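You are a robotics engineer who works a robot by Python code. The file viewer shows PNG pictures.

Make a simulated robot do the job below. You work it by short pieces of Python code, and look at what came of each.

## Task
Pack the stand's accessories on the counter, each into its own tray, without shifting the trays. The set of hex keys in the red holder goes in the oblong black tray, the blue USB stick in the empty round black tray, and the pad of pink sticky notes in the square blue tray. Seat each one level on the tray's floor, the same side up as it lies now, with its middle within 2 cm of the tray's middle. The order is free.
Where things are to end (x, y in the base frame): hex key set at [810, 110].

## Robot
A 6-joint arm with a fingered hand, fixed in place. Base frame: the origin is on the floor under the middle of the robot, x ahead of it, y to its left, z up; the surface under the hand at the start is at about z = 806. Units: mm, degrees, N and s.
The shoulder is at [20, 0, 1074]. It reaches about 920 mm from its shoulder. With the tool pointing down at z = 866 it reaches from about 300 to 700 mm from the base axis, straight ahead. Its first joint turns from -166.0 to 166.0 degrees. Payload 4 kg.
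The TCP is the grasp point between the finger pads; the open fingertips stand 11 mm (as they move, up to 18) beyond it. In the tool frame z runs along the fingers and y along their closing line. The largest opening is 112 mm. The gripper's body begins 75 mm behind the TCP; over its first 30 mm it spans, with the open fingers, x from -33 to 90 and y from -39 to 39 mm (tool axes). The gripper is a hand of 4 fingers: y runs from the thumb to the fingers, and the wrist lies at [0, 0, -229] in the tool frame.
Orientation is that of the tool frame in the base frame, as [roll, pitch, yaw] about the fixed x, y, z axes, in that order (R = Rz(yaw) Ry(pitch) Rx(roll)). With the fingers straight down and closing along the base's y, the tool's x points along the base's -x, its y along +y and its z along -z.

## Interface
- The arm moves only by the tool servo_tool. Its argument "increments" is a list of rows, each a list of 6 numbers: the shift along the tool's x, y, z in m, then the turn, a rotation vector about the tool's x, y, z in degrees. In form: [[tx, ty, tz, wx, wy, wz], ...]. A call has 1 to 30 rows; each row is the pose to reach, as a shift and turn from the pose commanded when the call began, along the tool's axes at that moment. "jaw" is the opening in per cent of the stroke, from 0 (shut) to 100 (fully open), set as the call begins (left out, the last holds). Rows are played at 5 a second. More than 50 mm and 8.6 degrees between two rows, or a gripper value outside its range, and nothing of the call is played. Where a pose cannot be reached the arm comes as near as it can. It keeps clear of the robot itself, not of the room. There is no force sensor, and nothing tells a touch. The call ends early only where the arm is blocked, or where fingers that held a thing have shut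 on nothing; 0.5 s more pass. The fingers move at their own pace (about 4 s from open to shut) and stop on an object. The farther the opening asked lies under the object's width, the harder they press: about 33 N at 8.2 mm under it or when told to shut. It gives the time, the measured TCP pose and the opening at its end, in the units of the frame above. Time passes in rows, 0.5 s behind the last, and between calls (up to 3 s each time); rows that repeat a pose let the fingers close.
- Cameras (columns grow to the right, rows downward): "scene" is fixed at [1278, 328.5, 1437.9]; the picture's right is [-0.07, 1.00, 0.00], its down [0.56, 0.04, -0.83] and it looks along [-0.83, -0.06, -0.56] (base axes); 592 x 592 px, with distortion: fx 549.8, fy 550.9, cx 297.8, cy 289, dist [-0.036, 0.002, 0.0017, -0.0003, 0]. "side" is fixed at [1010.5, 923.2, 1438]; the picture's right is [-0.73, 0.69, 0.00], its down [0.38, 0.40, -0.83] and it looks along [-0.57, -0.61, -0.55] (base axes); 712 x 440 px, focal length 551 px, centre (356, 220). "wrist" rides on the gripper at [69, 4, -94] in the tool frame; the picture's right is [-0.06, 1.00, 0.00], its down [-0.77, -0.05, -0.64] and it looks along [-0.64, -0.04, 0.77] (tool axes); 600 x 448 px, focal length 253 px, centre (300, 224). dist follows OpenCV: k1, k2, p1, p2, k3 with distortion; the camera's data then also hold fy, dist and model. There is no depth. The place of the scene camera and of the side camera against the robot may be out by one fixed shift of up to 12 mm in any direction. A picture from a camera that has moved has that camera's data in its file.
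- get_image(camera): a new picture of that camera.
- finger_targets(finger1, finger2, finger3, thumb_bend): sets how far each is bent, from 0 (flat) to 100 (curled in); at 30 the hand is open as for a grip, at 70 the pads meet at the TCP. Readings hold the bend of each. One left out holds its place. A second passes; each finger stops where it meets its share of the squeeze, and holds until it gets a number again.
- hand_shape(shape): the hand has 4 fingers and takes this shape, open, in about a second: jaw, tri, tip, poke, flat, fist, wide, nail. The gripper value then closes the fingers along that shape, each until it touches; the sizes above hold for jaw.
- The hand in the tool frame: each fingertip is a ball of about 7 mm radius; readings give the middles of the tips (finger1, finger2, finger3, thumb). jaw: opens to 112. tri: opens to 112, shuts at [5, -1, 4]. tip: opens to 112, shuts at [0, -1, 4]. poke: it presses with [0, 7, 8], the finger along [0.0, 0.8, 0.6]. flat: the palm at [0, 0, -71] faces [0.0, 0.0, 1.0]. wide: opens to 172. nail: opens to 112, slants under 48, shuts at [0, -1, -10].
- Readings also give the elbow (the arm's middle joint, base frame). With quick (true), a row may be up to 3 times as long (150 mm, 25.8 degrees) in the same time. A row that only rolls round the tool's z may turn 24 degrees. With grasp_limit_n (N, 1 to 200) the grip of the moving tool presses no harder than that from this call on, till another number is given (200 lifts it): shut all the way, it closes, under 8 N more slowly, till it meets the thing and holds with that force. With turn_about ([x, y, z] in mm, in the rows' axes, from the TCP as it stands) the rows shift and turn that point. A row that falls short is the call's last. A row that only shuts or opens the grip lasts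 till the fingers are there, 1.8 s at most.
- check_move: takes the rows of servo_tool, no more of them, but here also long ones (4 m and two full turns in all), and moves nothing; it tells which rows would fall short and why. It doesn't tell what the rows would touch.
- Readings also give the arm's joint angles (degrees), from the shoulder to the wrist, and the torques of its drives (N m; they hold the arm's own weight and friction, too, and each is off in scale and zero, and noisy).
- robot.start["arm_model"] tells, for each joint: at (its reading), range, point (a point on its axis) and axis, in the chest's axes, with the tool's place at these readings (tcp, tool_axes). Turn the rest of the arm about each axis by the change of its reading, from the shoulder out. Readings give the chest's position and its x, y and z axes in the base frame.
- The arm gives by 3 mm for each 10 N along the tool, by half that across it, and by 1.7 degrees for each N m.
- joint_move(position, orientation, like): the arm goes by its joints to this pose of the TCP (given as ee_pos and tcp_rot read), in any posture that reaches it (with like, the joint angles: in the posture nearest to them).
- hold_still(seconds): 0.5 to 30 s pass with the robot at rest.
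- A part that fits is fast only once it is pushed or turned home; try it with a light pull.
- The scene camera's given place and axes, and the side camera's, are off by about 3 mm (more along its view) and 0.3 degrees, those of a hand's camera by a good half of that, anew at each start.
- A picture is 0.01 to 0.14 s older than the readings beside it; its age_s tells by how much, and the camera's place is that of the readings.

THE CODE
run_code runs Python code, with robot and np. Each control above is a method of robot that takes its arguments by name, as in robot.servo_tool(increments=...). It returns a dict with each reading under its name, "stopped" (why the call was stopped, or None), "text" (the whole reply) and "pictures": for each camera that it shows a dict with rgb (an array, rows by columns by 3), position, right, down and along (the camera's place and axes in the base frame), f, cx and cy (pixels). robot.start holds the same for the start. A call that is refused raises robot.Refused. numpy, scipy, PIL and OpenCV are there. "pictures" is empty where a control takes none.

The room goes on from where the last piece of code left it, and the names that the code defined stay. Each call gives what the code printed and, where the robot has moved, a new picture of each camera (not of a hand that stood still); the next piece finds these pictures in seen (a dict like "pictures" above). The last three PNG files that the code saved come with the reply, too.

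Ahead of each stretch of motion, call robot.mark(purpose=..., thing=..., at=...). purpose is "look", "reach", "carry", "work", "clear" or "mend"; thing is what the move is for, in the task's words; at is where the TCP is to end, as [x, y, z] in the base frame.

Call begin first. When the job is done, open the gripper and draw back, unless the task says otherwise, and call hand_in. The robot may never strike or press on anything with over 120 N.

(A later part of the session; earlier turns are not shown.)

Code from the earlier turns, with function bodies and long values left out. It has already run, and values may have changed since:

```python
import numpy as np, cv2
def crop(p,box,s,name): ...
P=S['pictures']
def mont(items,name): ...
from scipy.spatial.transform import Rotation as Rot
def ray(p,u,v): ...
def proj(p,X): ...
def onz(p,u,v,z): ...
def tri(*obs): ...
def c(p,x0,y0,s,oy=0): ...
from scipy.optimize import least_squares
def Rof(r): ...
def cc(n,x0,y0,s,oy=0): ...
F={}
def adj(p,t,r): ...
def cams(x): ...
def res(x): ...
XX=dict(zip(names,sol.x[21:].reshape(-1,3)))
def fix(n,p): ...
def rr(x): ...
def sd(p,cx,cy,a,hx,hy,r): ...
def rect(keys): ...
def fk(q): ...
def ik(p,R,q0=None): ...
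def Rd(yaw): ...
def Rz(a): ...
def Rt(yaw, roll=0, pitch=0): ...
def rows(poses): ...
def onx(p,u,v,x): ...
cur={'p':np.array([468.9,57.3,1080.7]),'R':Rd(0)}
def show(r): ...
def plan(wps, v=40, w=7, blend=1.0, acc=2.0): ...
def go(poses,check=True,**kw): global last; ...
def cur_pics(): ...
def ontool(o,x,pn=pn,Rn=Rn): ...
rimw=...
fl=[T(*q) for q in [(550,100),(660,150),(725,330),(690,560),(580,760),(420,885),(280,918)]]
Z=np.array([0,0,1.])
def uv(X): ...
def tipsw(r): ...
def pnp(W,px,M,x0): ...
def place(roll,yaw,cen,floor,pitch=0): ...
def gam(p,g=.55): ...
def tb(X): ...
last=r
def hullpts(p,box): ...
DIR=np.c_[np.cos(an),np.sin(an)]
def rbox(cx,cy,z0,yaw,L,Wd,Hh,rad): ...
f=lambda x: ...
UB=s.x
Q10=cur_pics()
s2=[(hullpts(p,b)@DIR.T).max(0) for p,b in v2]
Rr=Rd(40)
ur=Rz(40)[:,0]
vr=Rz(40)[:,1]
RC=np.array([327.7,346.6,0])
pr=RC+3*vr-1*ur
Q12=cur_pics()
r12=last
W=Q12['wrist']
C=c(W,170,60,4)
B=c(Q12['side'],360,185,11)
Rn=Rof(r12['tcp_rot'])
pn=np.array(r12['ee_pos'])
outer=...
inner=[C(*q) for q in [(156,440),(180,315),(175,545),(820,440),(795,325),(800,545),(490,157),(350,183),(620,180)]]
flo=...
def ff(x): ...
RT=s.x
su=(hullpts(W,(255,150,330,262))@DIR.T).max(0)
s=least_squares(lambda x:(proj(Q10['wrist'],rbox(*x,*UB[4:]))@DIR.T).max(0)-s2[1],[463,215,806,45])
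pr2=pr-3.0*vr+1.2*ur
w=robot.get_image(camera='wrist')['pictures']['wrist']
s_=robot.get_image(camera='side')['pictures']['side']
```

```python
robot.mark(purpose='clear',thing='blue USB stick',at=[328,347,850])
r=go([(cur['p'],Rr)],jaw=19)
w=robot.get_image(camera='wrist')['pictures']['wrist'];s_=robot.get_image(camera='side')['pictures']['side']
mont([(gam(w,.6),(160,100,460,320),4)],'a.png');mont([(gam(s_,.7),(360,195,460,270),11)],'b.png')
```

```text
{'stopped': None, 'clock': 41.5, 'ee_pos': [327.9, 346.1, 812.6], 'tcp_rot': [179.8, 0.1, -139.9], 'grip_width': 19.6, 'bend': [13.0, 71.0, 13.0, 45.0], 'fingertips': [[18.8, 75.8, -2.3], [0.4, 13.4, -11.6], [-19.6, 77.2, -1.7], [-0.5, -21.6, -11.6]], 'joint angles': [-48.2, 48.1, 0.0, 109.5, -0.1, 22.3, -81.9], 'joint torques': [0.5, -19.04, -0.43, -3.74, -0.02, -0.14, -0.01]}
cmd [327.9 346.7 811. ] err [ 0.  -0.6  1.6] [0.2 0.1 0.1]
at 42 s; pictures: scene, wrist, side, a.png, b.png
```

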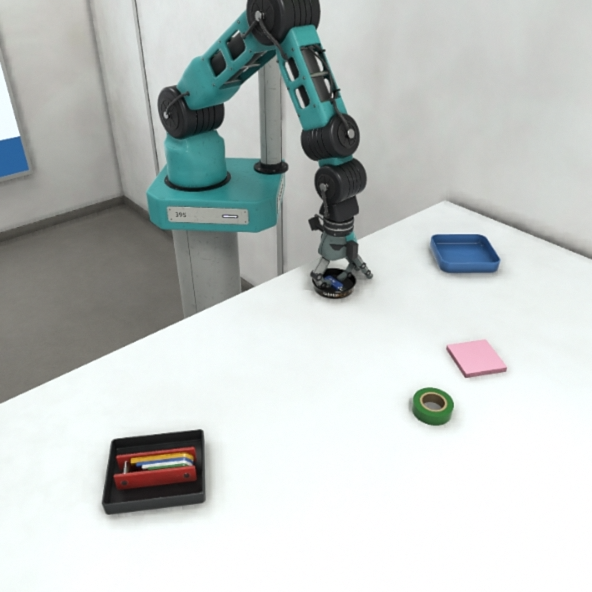

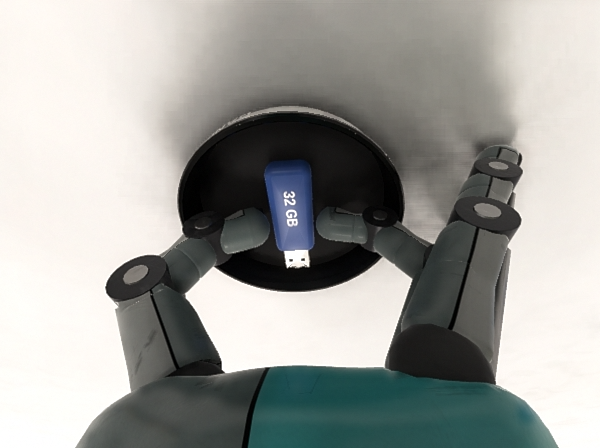

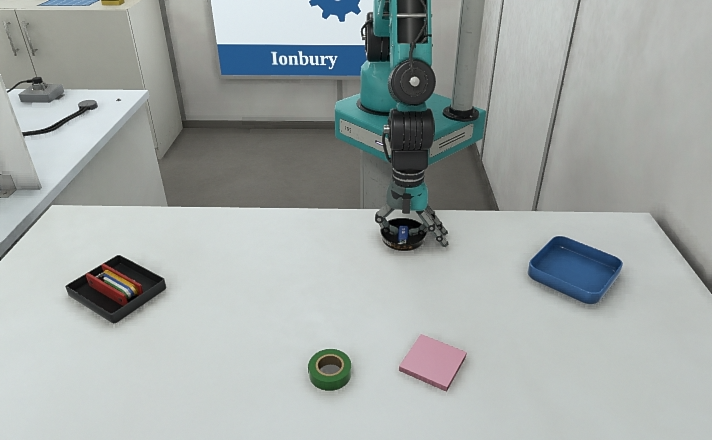

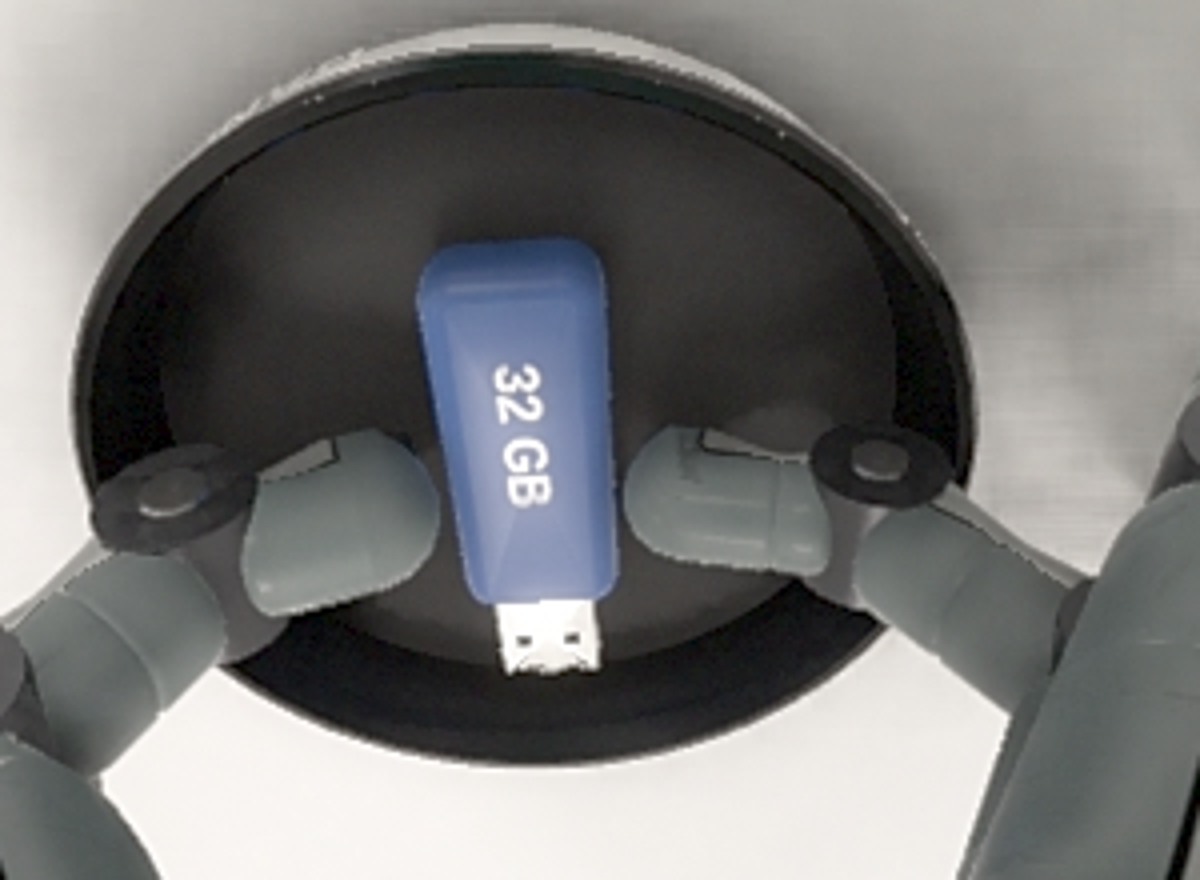

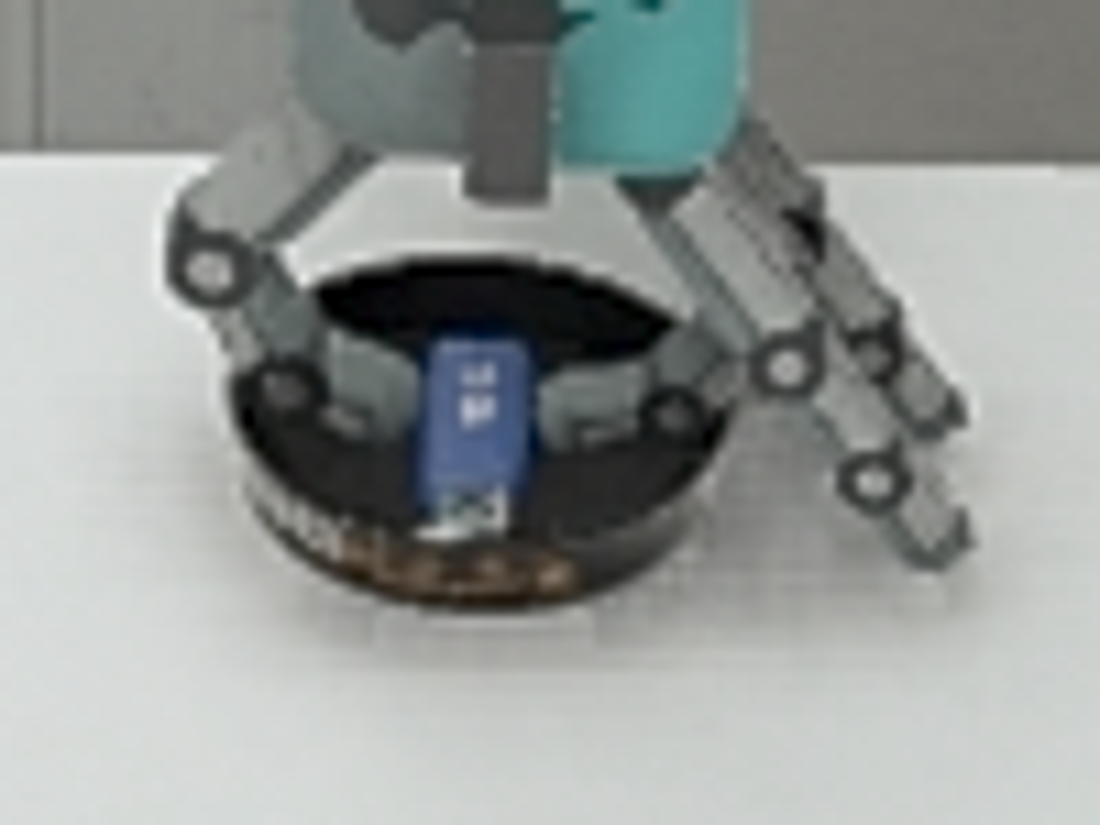

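```python
r=go(plan([(cur['p']+22*Z,Rr,8),(cur['p']+[8,10,58],Rr)],v=18))
Q13={n:fix(n,robot.get_image(camera=n)['pictures'][n]) for n in('scene','side','wrist')}
sk=np.degrees(np.arcsin(19/89.5))
def Rp(yaw,pitch): return Rt(yaw,0,pitch)@Rz(sk)
PC=np.array([535.5,595,0]);mid=np.array([9.5,-.6,3.7])
print(Rp(16,36)@np.array([19,87.5,0]))
for pitch in (34,35,36,37,38,39):
    R=Rp(16.2,pitch);p=PC+815.5*Z-R@mid;q,e=ik(p,R,last['joint angles']);print(pitch,p,q,round(e,1),robot.check_move(increments=rows([(p+[-30,-20,60],R),(p,R)]))['text'][:90])
R=Rp(72,37);p=np.array([189.4,633,819])-R@mid;print(p,ik(p,R,last['joint angles']))
```

```text
{'stopped': None, 'clock': 43.6, 'ee_pos': [337.5, 357.4, 867.7], 'tcp_rot': [179.8, 0.0, -139.9], 'grip_width': 21.5, 'bend': [6.0, 68.0, 6.0, 51.0], 'fingertips': [[18.9, 81.8, -7.1], [0.2, 17.1, -10.1], [-18.1, 81.4, -5.9], [0.3, -18.6, -10.7]], 'joint angles': [-48.4, 42.3, 0.0, 106.6, -0.1, 31.0, -81.7], 'joint torques': [0.25, -18.88, -0.42, -4.57, 0.1, -0.17, 0.02]}
cmd [335.9 356.7 869. ] err [ 1.6  0.7 -1.3] [0.2 0.1 0.1]
[-24.7  86.1   0. ]
34 [541.4 595.2 823.8] [-57.8  88.1   0.   16.4  30.7  43.9 -63.9] 4.7 would fall short: row 2 (row 2: the arm is stretched; short by 10.0 mm and 0.0 degrees; no
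35 [541.3 595.2 823.9] [-58.1  88.3   0.   16.4  31.3  42.9 -64.1] 2.9 would fall short: row 2 (row 2: the arm is stretched; short by 5.0 mm and 0.0 degrees; no 
36 [541.1 595.1 824. ] [-58.3  88.4   0.   16.5  31.9  41.9 -64.2] 1.2 would fall short: row 2 (row 2: the arm is stretched; short by 3.0 mm and 0.0 degrees; ano
37 [541.  595.1 824.1] [-58.5  86.6   0.   21.1  31.2  38.7 -62.5] 0.0 every row is in reach
fingertips at the last pose, as now bent (base frame): [[513.0, 675.
38 [540.8 595.1 824.2] [-58.6  84.7   0.   26.2  30.5  35.1 -60.7] 0.0 every row is in reach
fingertips at the last pose, as now bent (base frame): [[513.0, 674.
39 [540.7 595.  824.3] [-58.8  83.5   0.   29.3  30.3  32.4 -59.6] 0.0 every row is in reach
fingertips at the last pose, as now bent (base frame): [[513.0, 674.
[192.4 637.6 827.6] (array([-76. ,  56.7,   0. ,  94.5,   2.4,  -8.1, -74.2]), np.float64(4.256068809288869e-13))
at 44 s; pictures: scene, wrist, side
```

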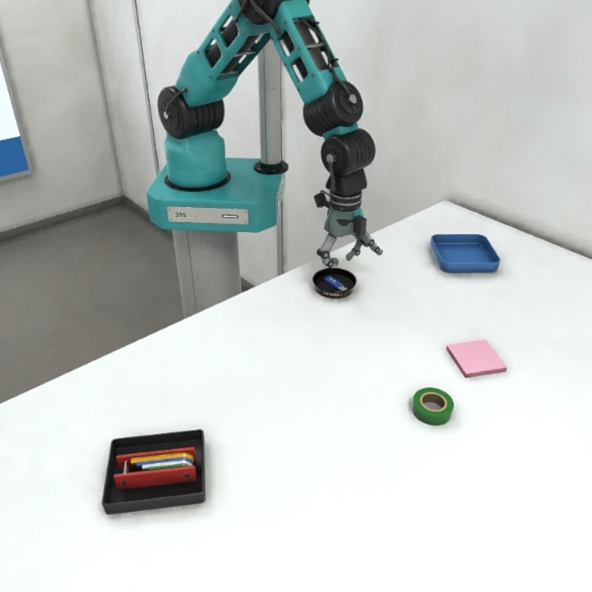

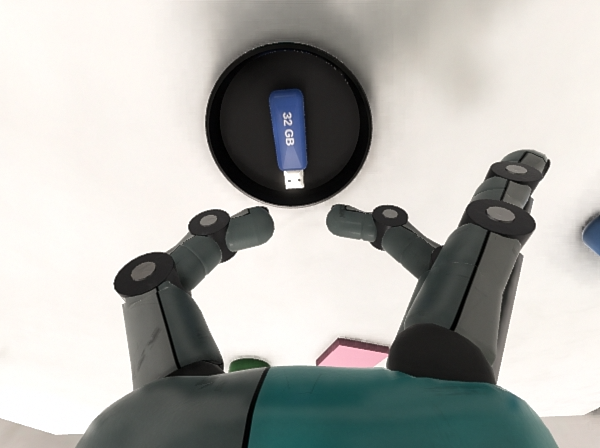

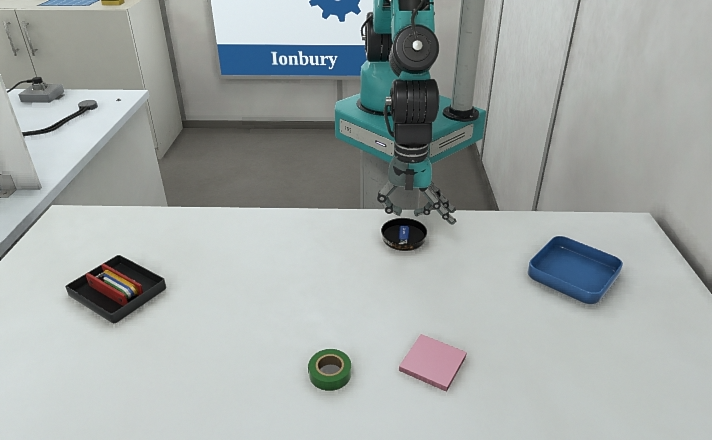

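```python
Rq=Rp(16.2,38);pq=PC+815.5*Z-Rq@mid
robot.mark(purpose='reach',thing='pad of pink sticky notes',at=[round(float(a),1) for a in pq])
r=robot.hand_shape(shape='jaw');show(r)
pl=plan([(np.array([470,520,890]),Rt(24,0,27)@Rz(8)),(pq+[-4,-1,34],Rq)],v=30,w=5.5);print(len(pl))
r=go(pl,jaw=80,grasp_limit_n=20)
```

```text
{'stopped': None, 'clock': 44.5, 'ee_pos': [337.4, 357.3, 867.4], 'tcp_rot': [179.8, 0.0, -139.9], 'grip_width': 111.1, 'bend': [28.0, 32.0, 29.0, 32.0], 'fingertips': [[19.0, 62.6, 6.2], [-0.8, 60.4, 5.1], [-19.1, 63.8, 4.3], [-0.4, -62.2, 4.1]], 'joint angles': [-48.4, 42.3, 0.0, 106.6, -0.1, 31.0, -81.7], 'joint torques': [0.11, -19.3, -0.38, -4.79, 0.13, -0.1, 0.01]}
cmd [335.9 356.7 869. ] err [ 1.5  0.6 -1.6] [0.2 0.1 0.1]
14
{'stopped': None, 'clock': 47.7, 'ee_pos': [538.7, 593.8, 858.8], 'tcp_rot': [170.6, 36.9, -179.1], 'grip_width': 88.2, 'bend': [38.0, 38.0, 38.0, 39.0], 'fingertips': [[19.1, 52.6, 3.3], [0.7, 51.9, 4.6], [-19.4, 52.1, 3.4], [0.0, -51.5, 3.2]], 'joint angles': [-58.6, 78.4, 0.0, 34.0, 29.8, 33.8, -59.7], 'joint torques': [-0.05, -27.88, -0.34, -6.8, 0.37, -0.67, 0.09]}
cmd [536.8 594.1 858.2] err [ 1.9 -0.3  0.6] [-0.   0.1  0.1]
at 48 s; pictures: scene, wrist, side
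```

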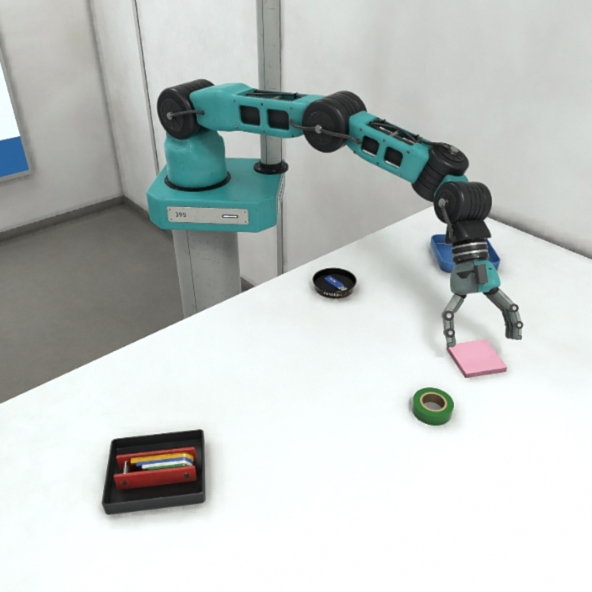

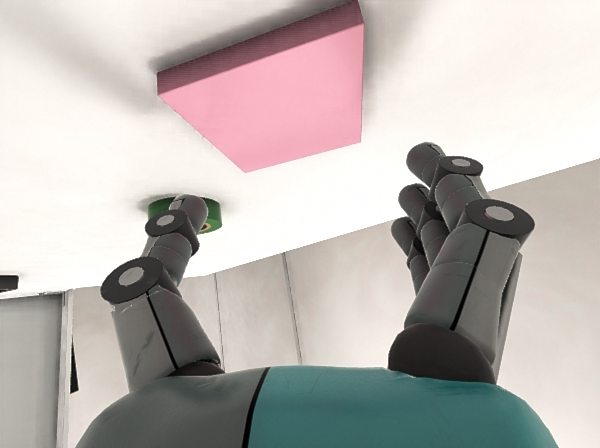

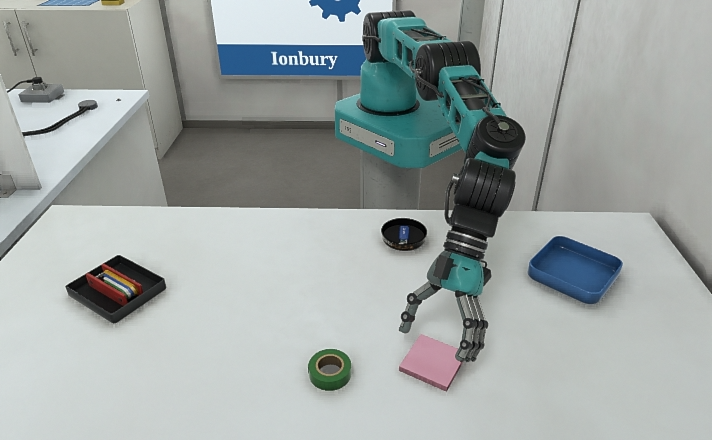

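```python
Q14=cur_pics();r14=last;W=Q14['wrist']
mont([(W,(140,0,380,190),5)],'a.png');mont([(gam(Q14['scene'],.8),(430,290,540,390),9)],'b.png')
px=np.array([(157.5,95.2),(364.2,23),(361.3,141.7),(245,172.8)])
Mp=np.array([[-38,-38,0],[-38,38,0],[38,38,0],[38,-38,0]])
print(pnp(W,px,Mp,[535,595,815,0,0,16]))
for i in range(4):
    o=[(fix(n,P[n]),u,v) for n,u,v in F['pad%d'%i]];print(tri(*o,(W,*px[i])),onz(W,*px[i],815.5))
s=least_squares(lambda x:(proj(W,x[:3]+Mp@Rz(x[3]).T)-px).ravel(),[535,595,815,16]);print(s.x,s.fun);PD=s.x
c0=PD[:3]+Rz(PD[3])@Mp[0];print([ (h,proj(W,c0-h*Z)) for h in (8,9,10,11)])
print((tipsw(r14)-PD[:3])@Rz(PD[3]))
```

```text
(array([534.5, 590.6, 816.9,   0.1,   0.2,  16.4]), np.float64(0.1380131290544))
(array([509.8, 546.4, 815.5]), [2.0, 1.5, 3.4]) [510.3 542.7 815.5]
(array([489. , 620. , 814.4]), [1.3, 1.5, 2.4]) [488.5 617.  815.5]
(array([562.6, 640.6, 815. ]), [0.3, 1.5, 1.6]) [562.4 638.8 815.5]
(array([583.1, 567.5, 815.4]), [1.2, 1.9, 2.9]) [584.3 564.5 815.5]
[534.5 590.6 816.9  16.4] [ 0.1 -0.1 -0.1 -0.2 -0.2  0.3  0.1  0.2]
[(8, array([[156.7,  77.2]])), (9, array([[156.6,  75. ]])), (10, array([[156.5,  72.9]])), (11, array([[156.4,  70.7]]))]
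[[  1.1  57.4  34.7]
 [ 16.   52.8  44.7]
 [ 30.7  48.7  57.7]
 [ -1.8 -48.4  32.7]]
at 48 s; pictures: a.png, b.png
```

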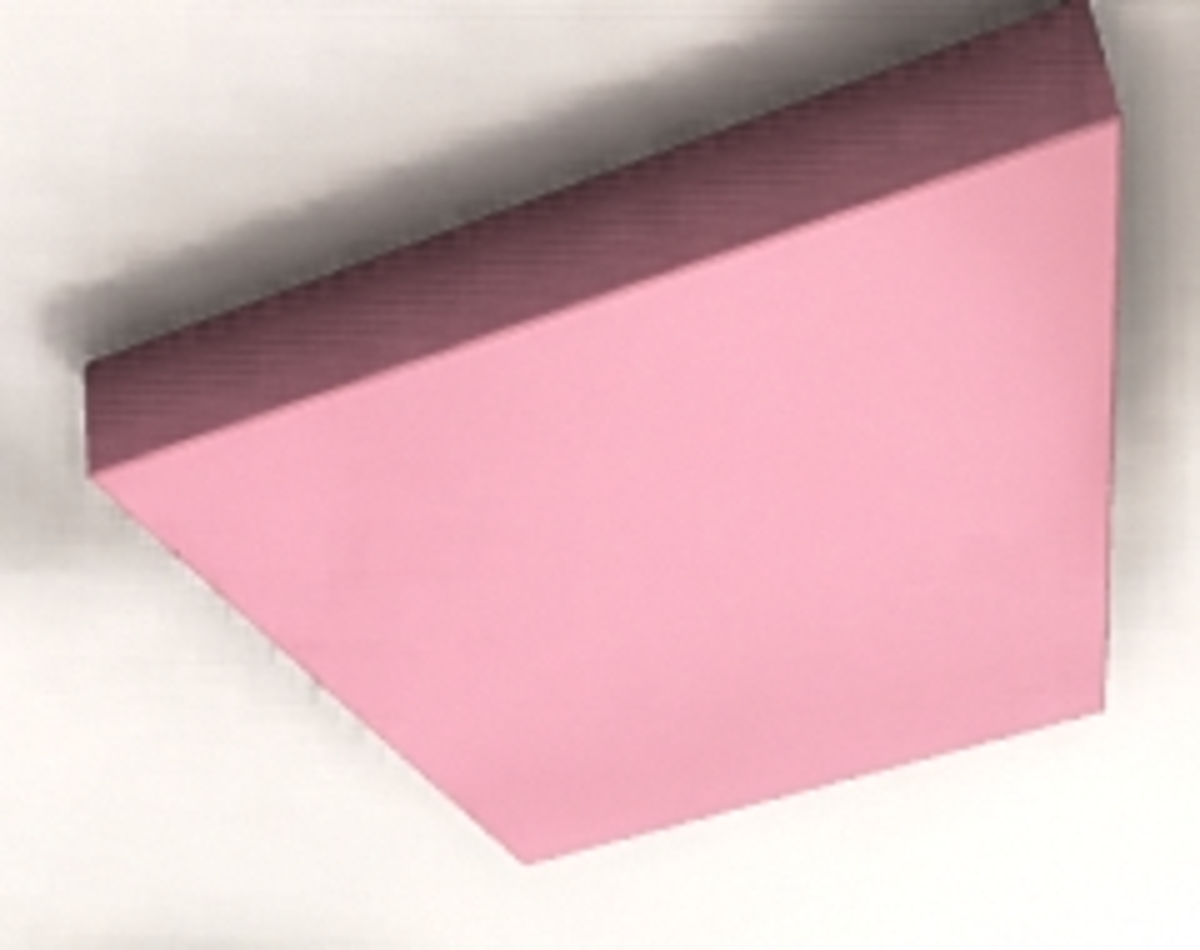

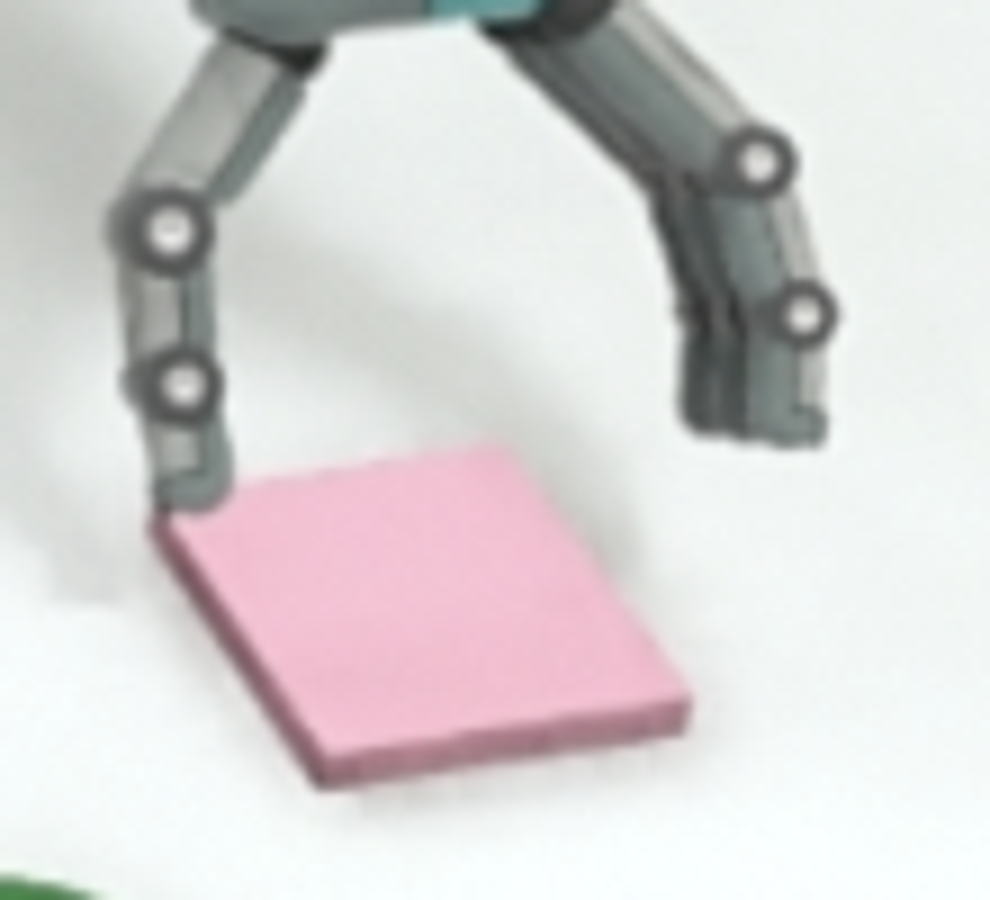

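```python
print(proj(W,tipsw(r14)))
up=Rz(16.4)[:,0];vp=Rz(16.4)[:,1]
m0=cur['p']+Rq@mid
Rq2=Rot.from_rotvec(-np.radians(.8)*up).as_matrix()@Rq
m1=m0+1.0*up-4.0*vp-35.6*Z;pq2=m1-Rq2@mid
r=go(plan([(pq2+16*Z,Rq2),(pq2+6*Z,Rq2,7),(pq2,Rq2,3.5)],v=10))
w=robot.get_image(camera='wrist')['pictures']['wrist'];c_=robot.get_image(camera='scene')['pictures']['scene'];s_=robot.get_image(camera='side')['pictures']['side']
mont([(gam(w,.8),(130,90,490,270),4)],'a.png');mont([(gam(c_,.8),(430,315,540,390),9),(gam(s_,.8),(385,315,495,400),9)],'b.png')
print((tipsw(last)-PD[:3])@Rz(PD[3]))
```

```text
[[427.  159.3]
 [414.3 194.5]
 [406.8 228.3]
 [198.5 208.7]]
{'stopped': None, 'clock': 49.6, 'ee_pos': [537.7, 588.7, 823.7], 'tcp_rot': [171.3, 37.0, -178.6], 'grip_width': 88.4, 'bend': [38.0, 38.0, 38.0, 39.0], 'fingertips': [[19.1, 52.6, 3.3], [0.7, 51.9, 4.6], [-19.4, 52.1, 3.4], [0.0, -51.5, 3.2]], 'joint angles': [-58.5, 82.3, 0.0, 31.7, 29.7, 32.6, -59.5], 'joint torques': [0.01, -24.68, -0.53, -6.17, 0.45, -0.1, 0.08]}
cmd [538.9 590.6 822.6] err [-1.2 -1.9  1.1] [0.2 0.2 0.2]
[[ -1.4  52.7  -0.9]
 [ 13.5  48.2   9.1]
 [ 28.3  44.3  22.1]
 [ -4.2 -53.1  -1.9]]
at 50 s; pictures: scene, wrist, side, a.png, b.png
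```

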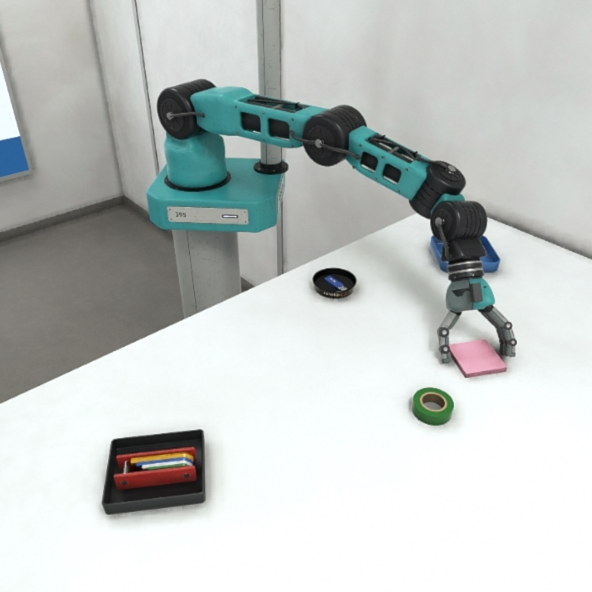

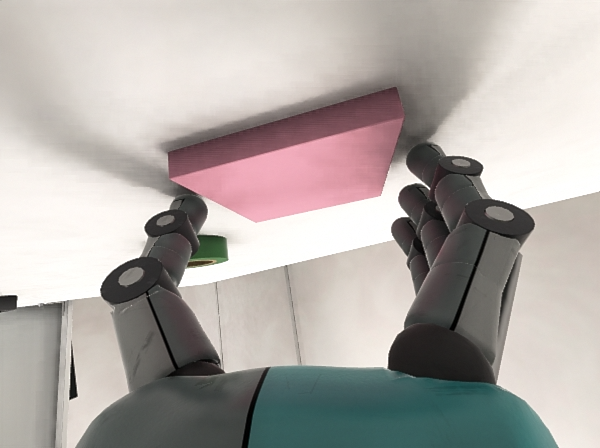

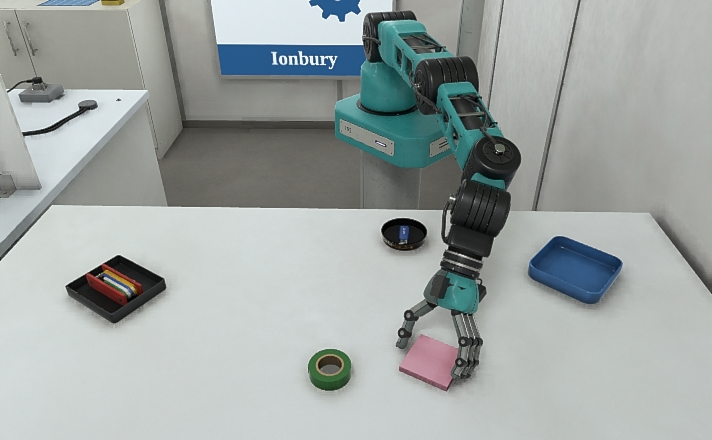

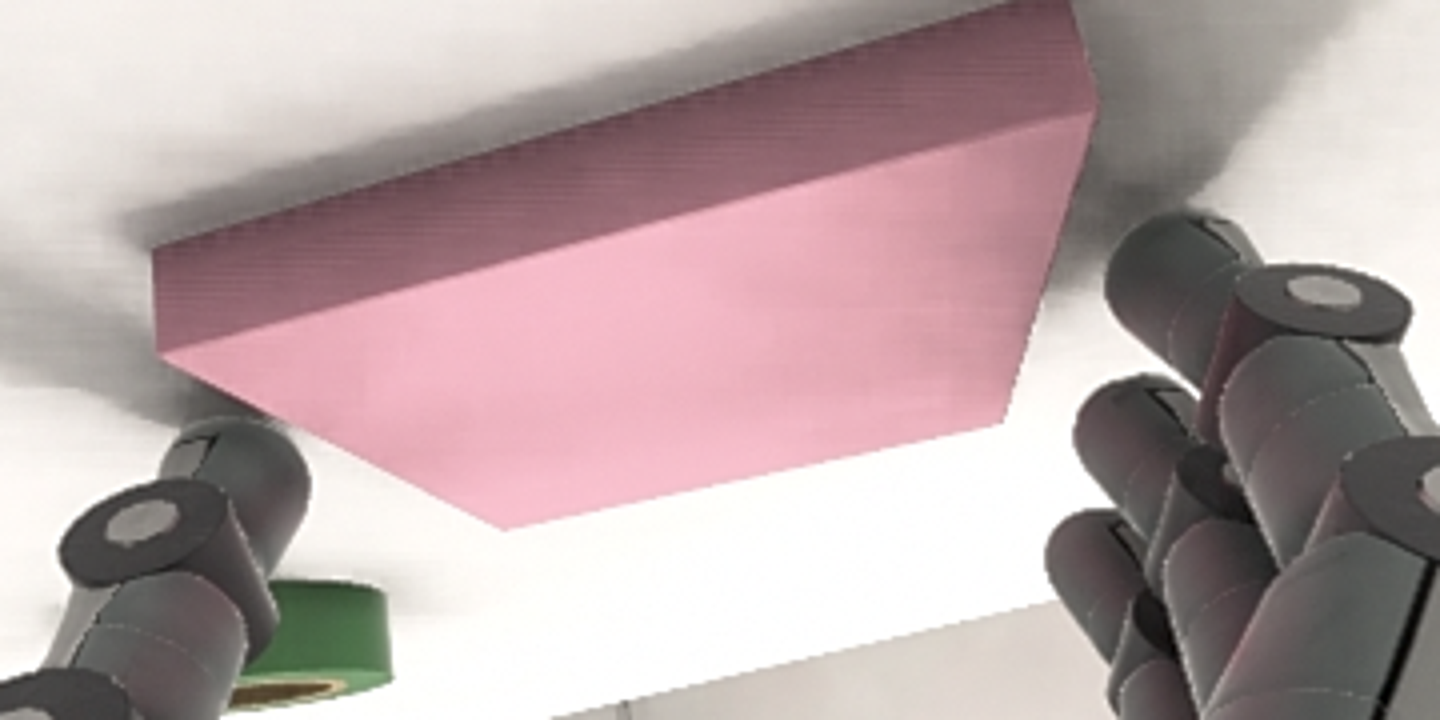

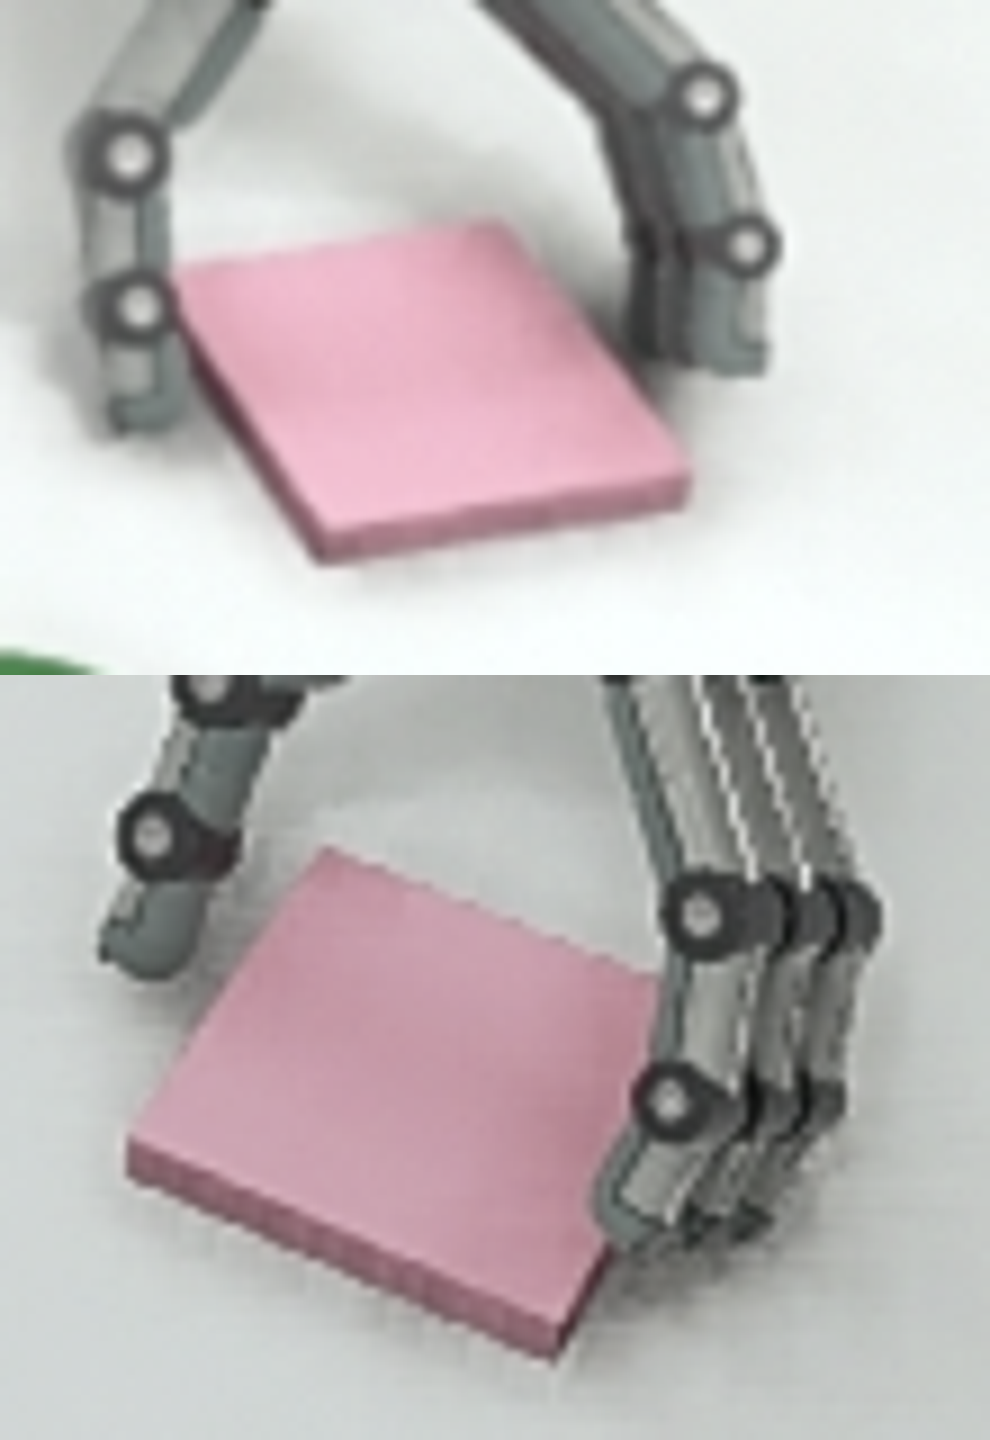

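```python
Q15=cur_pics();r15=last;W=Q15['wrist']
px=np.array([(157,356),(1099,107),(1004,423),(503,531)])/4+[130,90]
s=least_squares(lambda x:(proj(W,x[:3]+Mp@Rz(x[3]).T)-px).ravel(),[535,595,815,16]);print(s.x,s.fun);PD=s.x
print((tipsw(r15)-PD[:3])@Rz(PD[3]))
A=c(Q15['scene'],430,315,9);B=c(Q15['side'],385,315,9,675);Rn=Rof(r15['tcp_rot'])
pc=np.mean([XX['pad%d'%i] for i in range(4)],0)
for n,a,b in [('thumb',(146,395),(152,938)),('f3',(727,340),(632,1213))]:
    X,e=tri(A(*a),B(*b));print(n,(X-pc)@Rz(16.4),e)
```

```text
[535.9 591.8 816.8  16.3] [ 0.1  0.2  0.1 -0.3 -0.5  0.2  0.3  0.2]
[[ -3.1  51.9  -0.8]
 [ 11.8  47.4   9.1]
 [ 26.6  43.5  22.2]
 [ -5.7 -53.9  -1.8]]
thumb [ -4.3 -54.4  -0.4] [0.2, 0.2]
f3 [29.4 44.  22.7] [1.1, 1.1]
at 50 s; pictures: none, as the robot has not moved
```

```python
p1=cur['p']+3.2*up+0.8*vp
r=go([(p1,Rq2)])
r=robot.finger_targets(finger1=49,thumb_bend=47.5);last=r;show(r)
w=robot.get_image(camera='wrist')['pictures']['wrist'];c_=robot.get_image(camera='scene')['pictures']['scene'];s_=robot.get_image(camera='side')['pictures']['side']
mont([(gam(w,.8),(130,80,490,260),4)],'a.png');mont([(gam(c_,.8),(430,315,540,390),9),(gam(s_,.8),(385,315,495,400),9)],'b.png')
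print((tipsw(last)-PD[:3])@Rz(PD[3]))
```

```text
{'stopped': None, 'clock': 50.3, 'ee_pos': [541.8, 591.6, 823.8], 'tcp_rot': [171.6, 37.0, -178.4], 'grip_width': 89.0, 'bend': [38.0, 38.0, 38.0, 38.0], 'fingertips': [[19.1, 52.6, 3.3], [0.7, 51.9, 4.6], [-19.4, 52.1, 3.4], [0.3, -54.8, 3.8]], 'joint angles': [-58.5, 84.9, 0.0, 25.6, 31.1, 35.7, -61.9], 'joint torques': [0.54, -25.8, -0.36, -6.02, 0.42, -0.51, 0.13]}
cmd [541.7 592.3 822.6] err [ 0.1 -0.7  1.2] [-0.   0.2  0.2]
{'stopped': None, 'clock': 51.4, 'ee_pos': [542.7, 592.7, 825.4], 'tcp_rot': [171.1, 36.9, -178.7], 'grip_width': 71.5, 'bend': [47.0, 38.0, 38.0, 42.0], 'fingertips': [[18.7, 38.3, 4.5], [0.7, 51.9, 4.6], [-19.4, 52.1, 3.4], [0.8, -44.6, 3.1]], 'joint angles': [-58.4, 84.8, 0.0, 25.9, 30.6, 35.4, -61.3], 'joint torques': [0.8, -24.85, -0.34, -5.34, 0.47, -0.15, -0.01]}
cmd [541.7 592.3 822.6] err [1.  0.4 2.8] [0.4 0.3 0.2]
[[  1.5  40.3  -1.4]
 [ 17.7  49.9  11. ]
 [ 32.5  45.9  24. ]
 [  0.7 -44.5   0.2]]
at 51 s; pictures: scene, wrist, side, a.png, b.png
```

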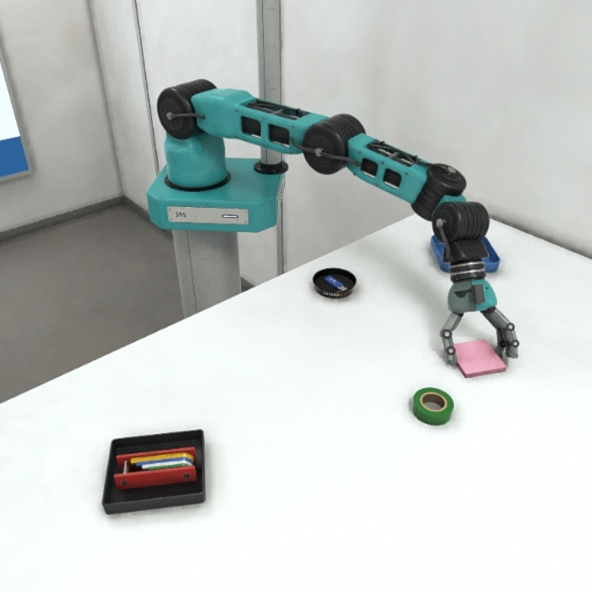

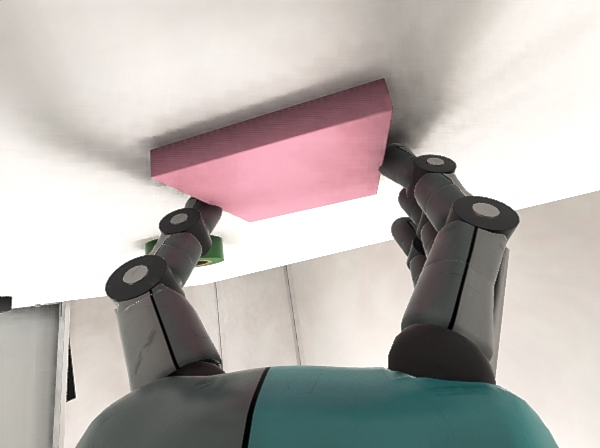

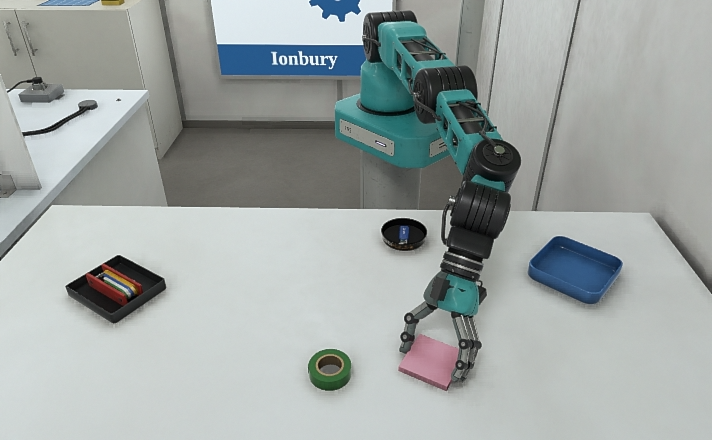

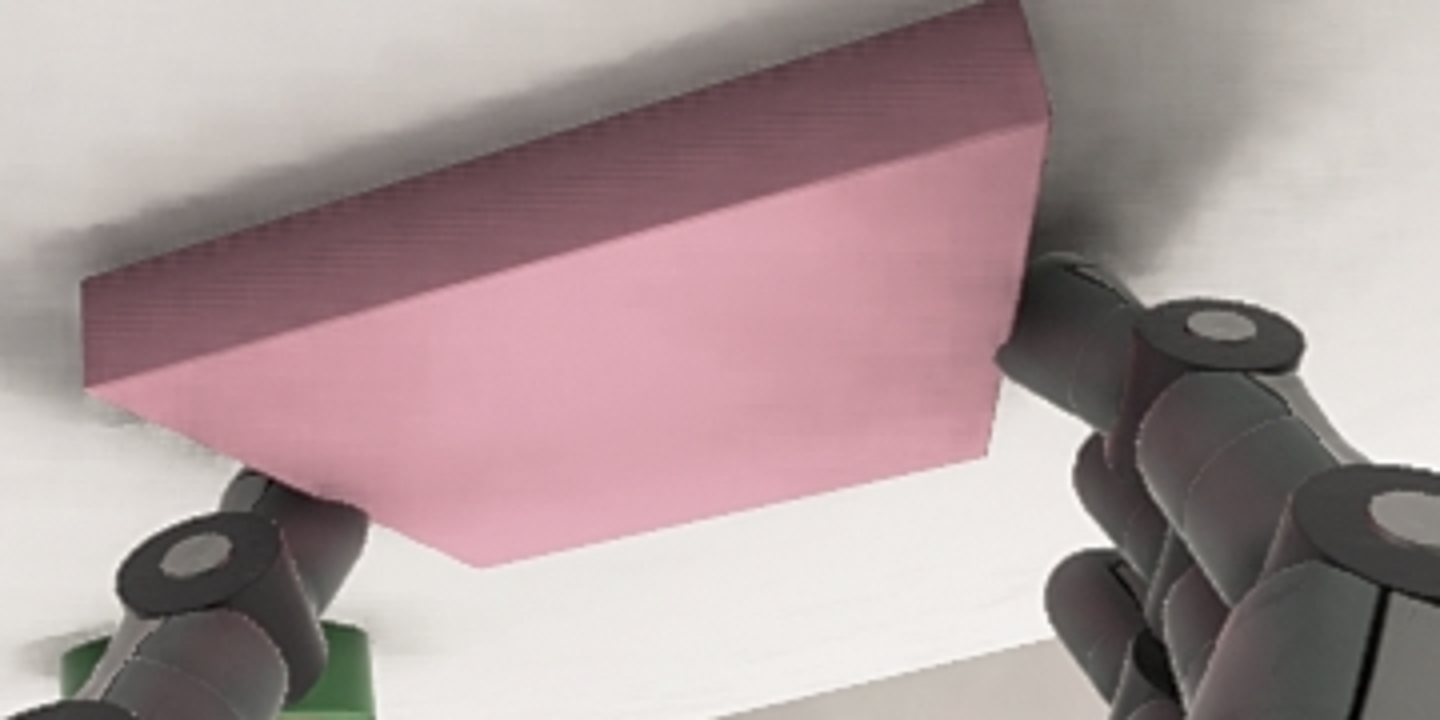

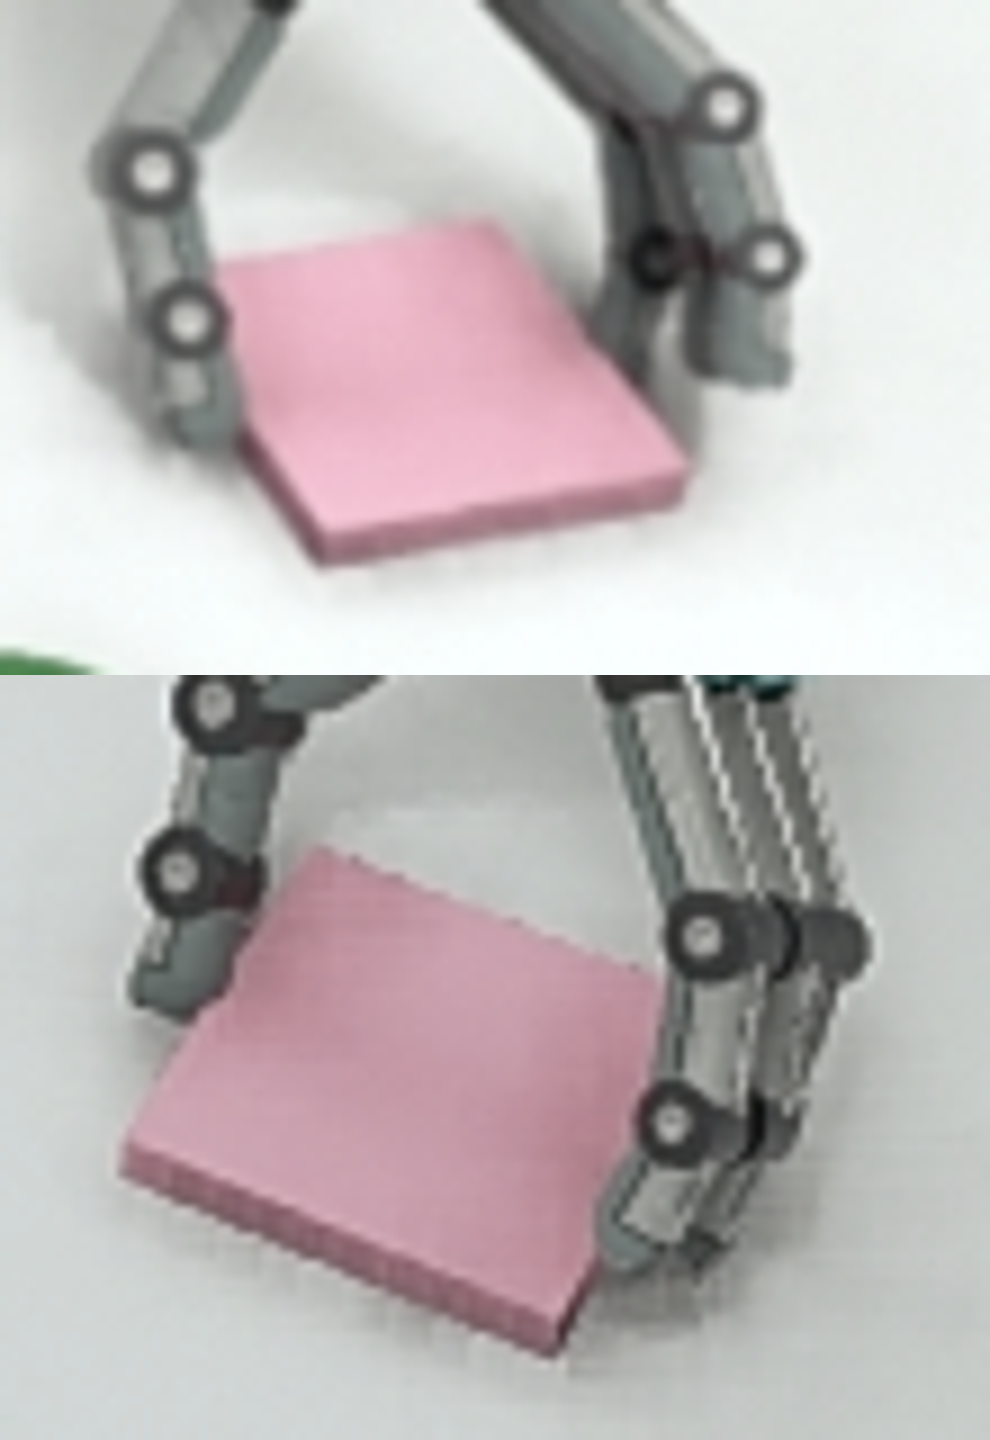

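```python
Q16=cur_pics();r16=last
robot.mark(purpose='carry',thing='pad of pink sticky notes',at=[192,637,828])
p0=cur['p'].copy()
r=go([(p0+h*Z-0.1*h*up,Rq2) for h in (2,5,9,14,18,20)])
w=robot.get_image(camera='wrist')['pictures']['wrist'];c_=robot.get_image(camera='scene')['pictures']['scene'];s_=robot.get_image(camera='side')['pictures']['side']
mont([(gam(w,.8),(130,70,490,250),4)],'a.png');mont([(gam(c_,.8),(430,305,540,380),9),(gam(s_,.8),(385,305,495,390),9)],'b.png')
```

```text
{'stopped': None, 'clock': 52.9, 'ee_pos': [540.1, 592.6, 842.1], 'tcp_rot': [171.4, 37.0, -178.6], 'grip_width': 71.5, 'bend': [48.0, 38.0, 38.0, 42.0], 'fingertips': [[19.3, 37.5, 3.5], [0.7, 51.9, 4.6], [-19.4, 52.1, 3.4], [-0.7, -45.4, 3.5]], 'joint angles': [-58.6, 81.3, 0.0, 30.5, 30.6, 34.6, -60.9], 'joint torques': [-0.04, -27.49, -0.46, -7.27, 0.48, -0.58, 0.0]}
cmd [539.8 591.7 842.6] err [ 0.3  0.9 -0.5] [0.1 0.2 0.1]
at 53 s; pictures: scene, wrist, side, a.png, b.png
```

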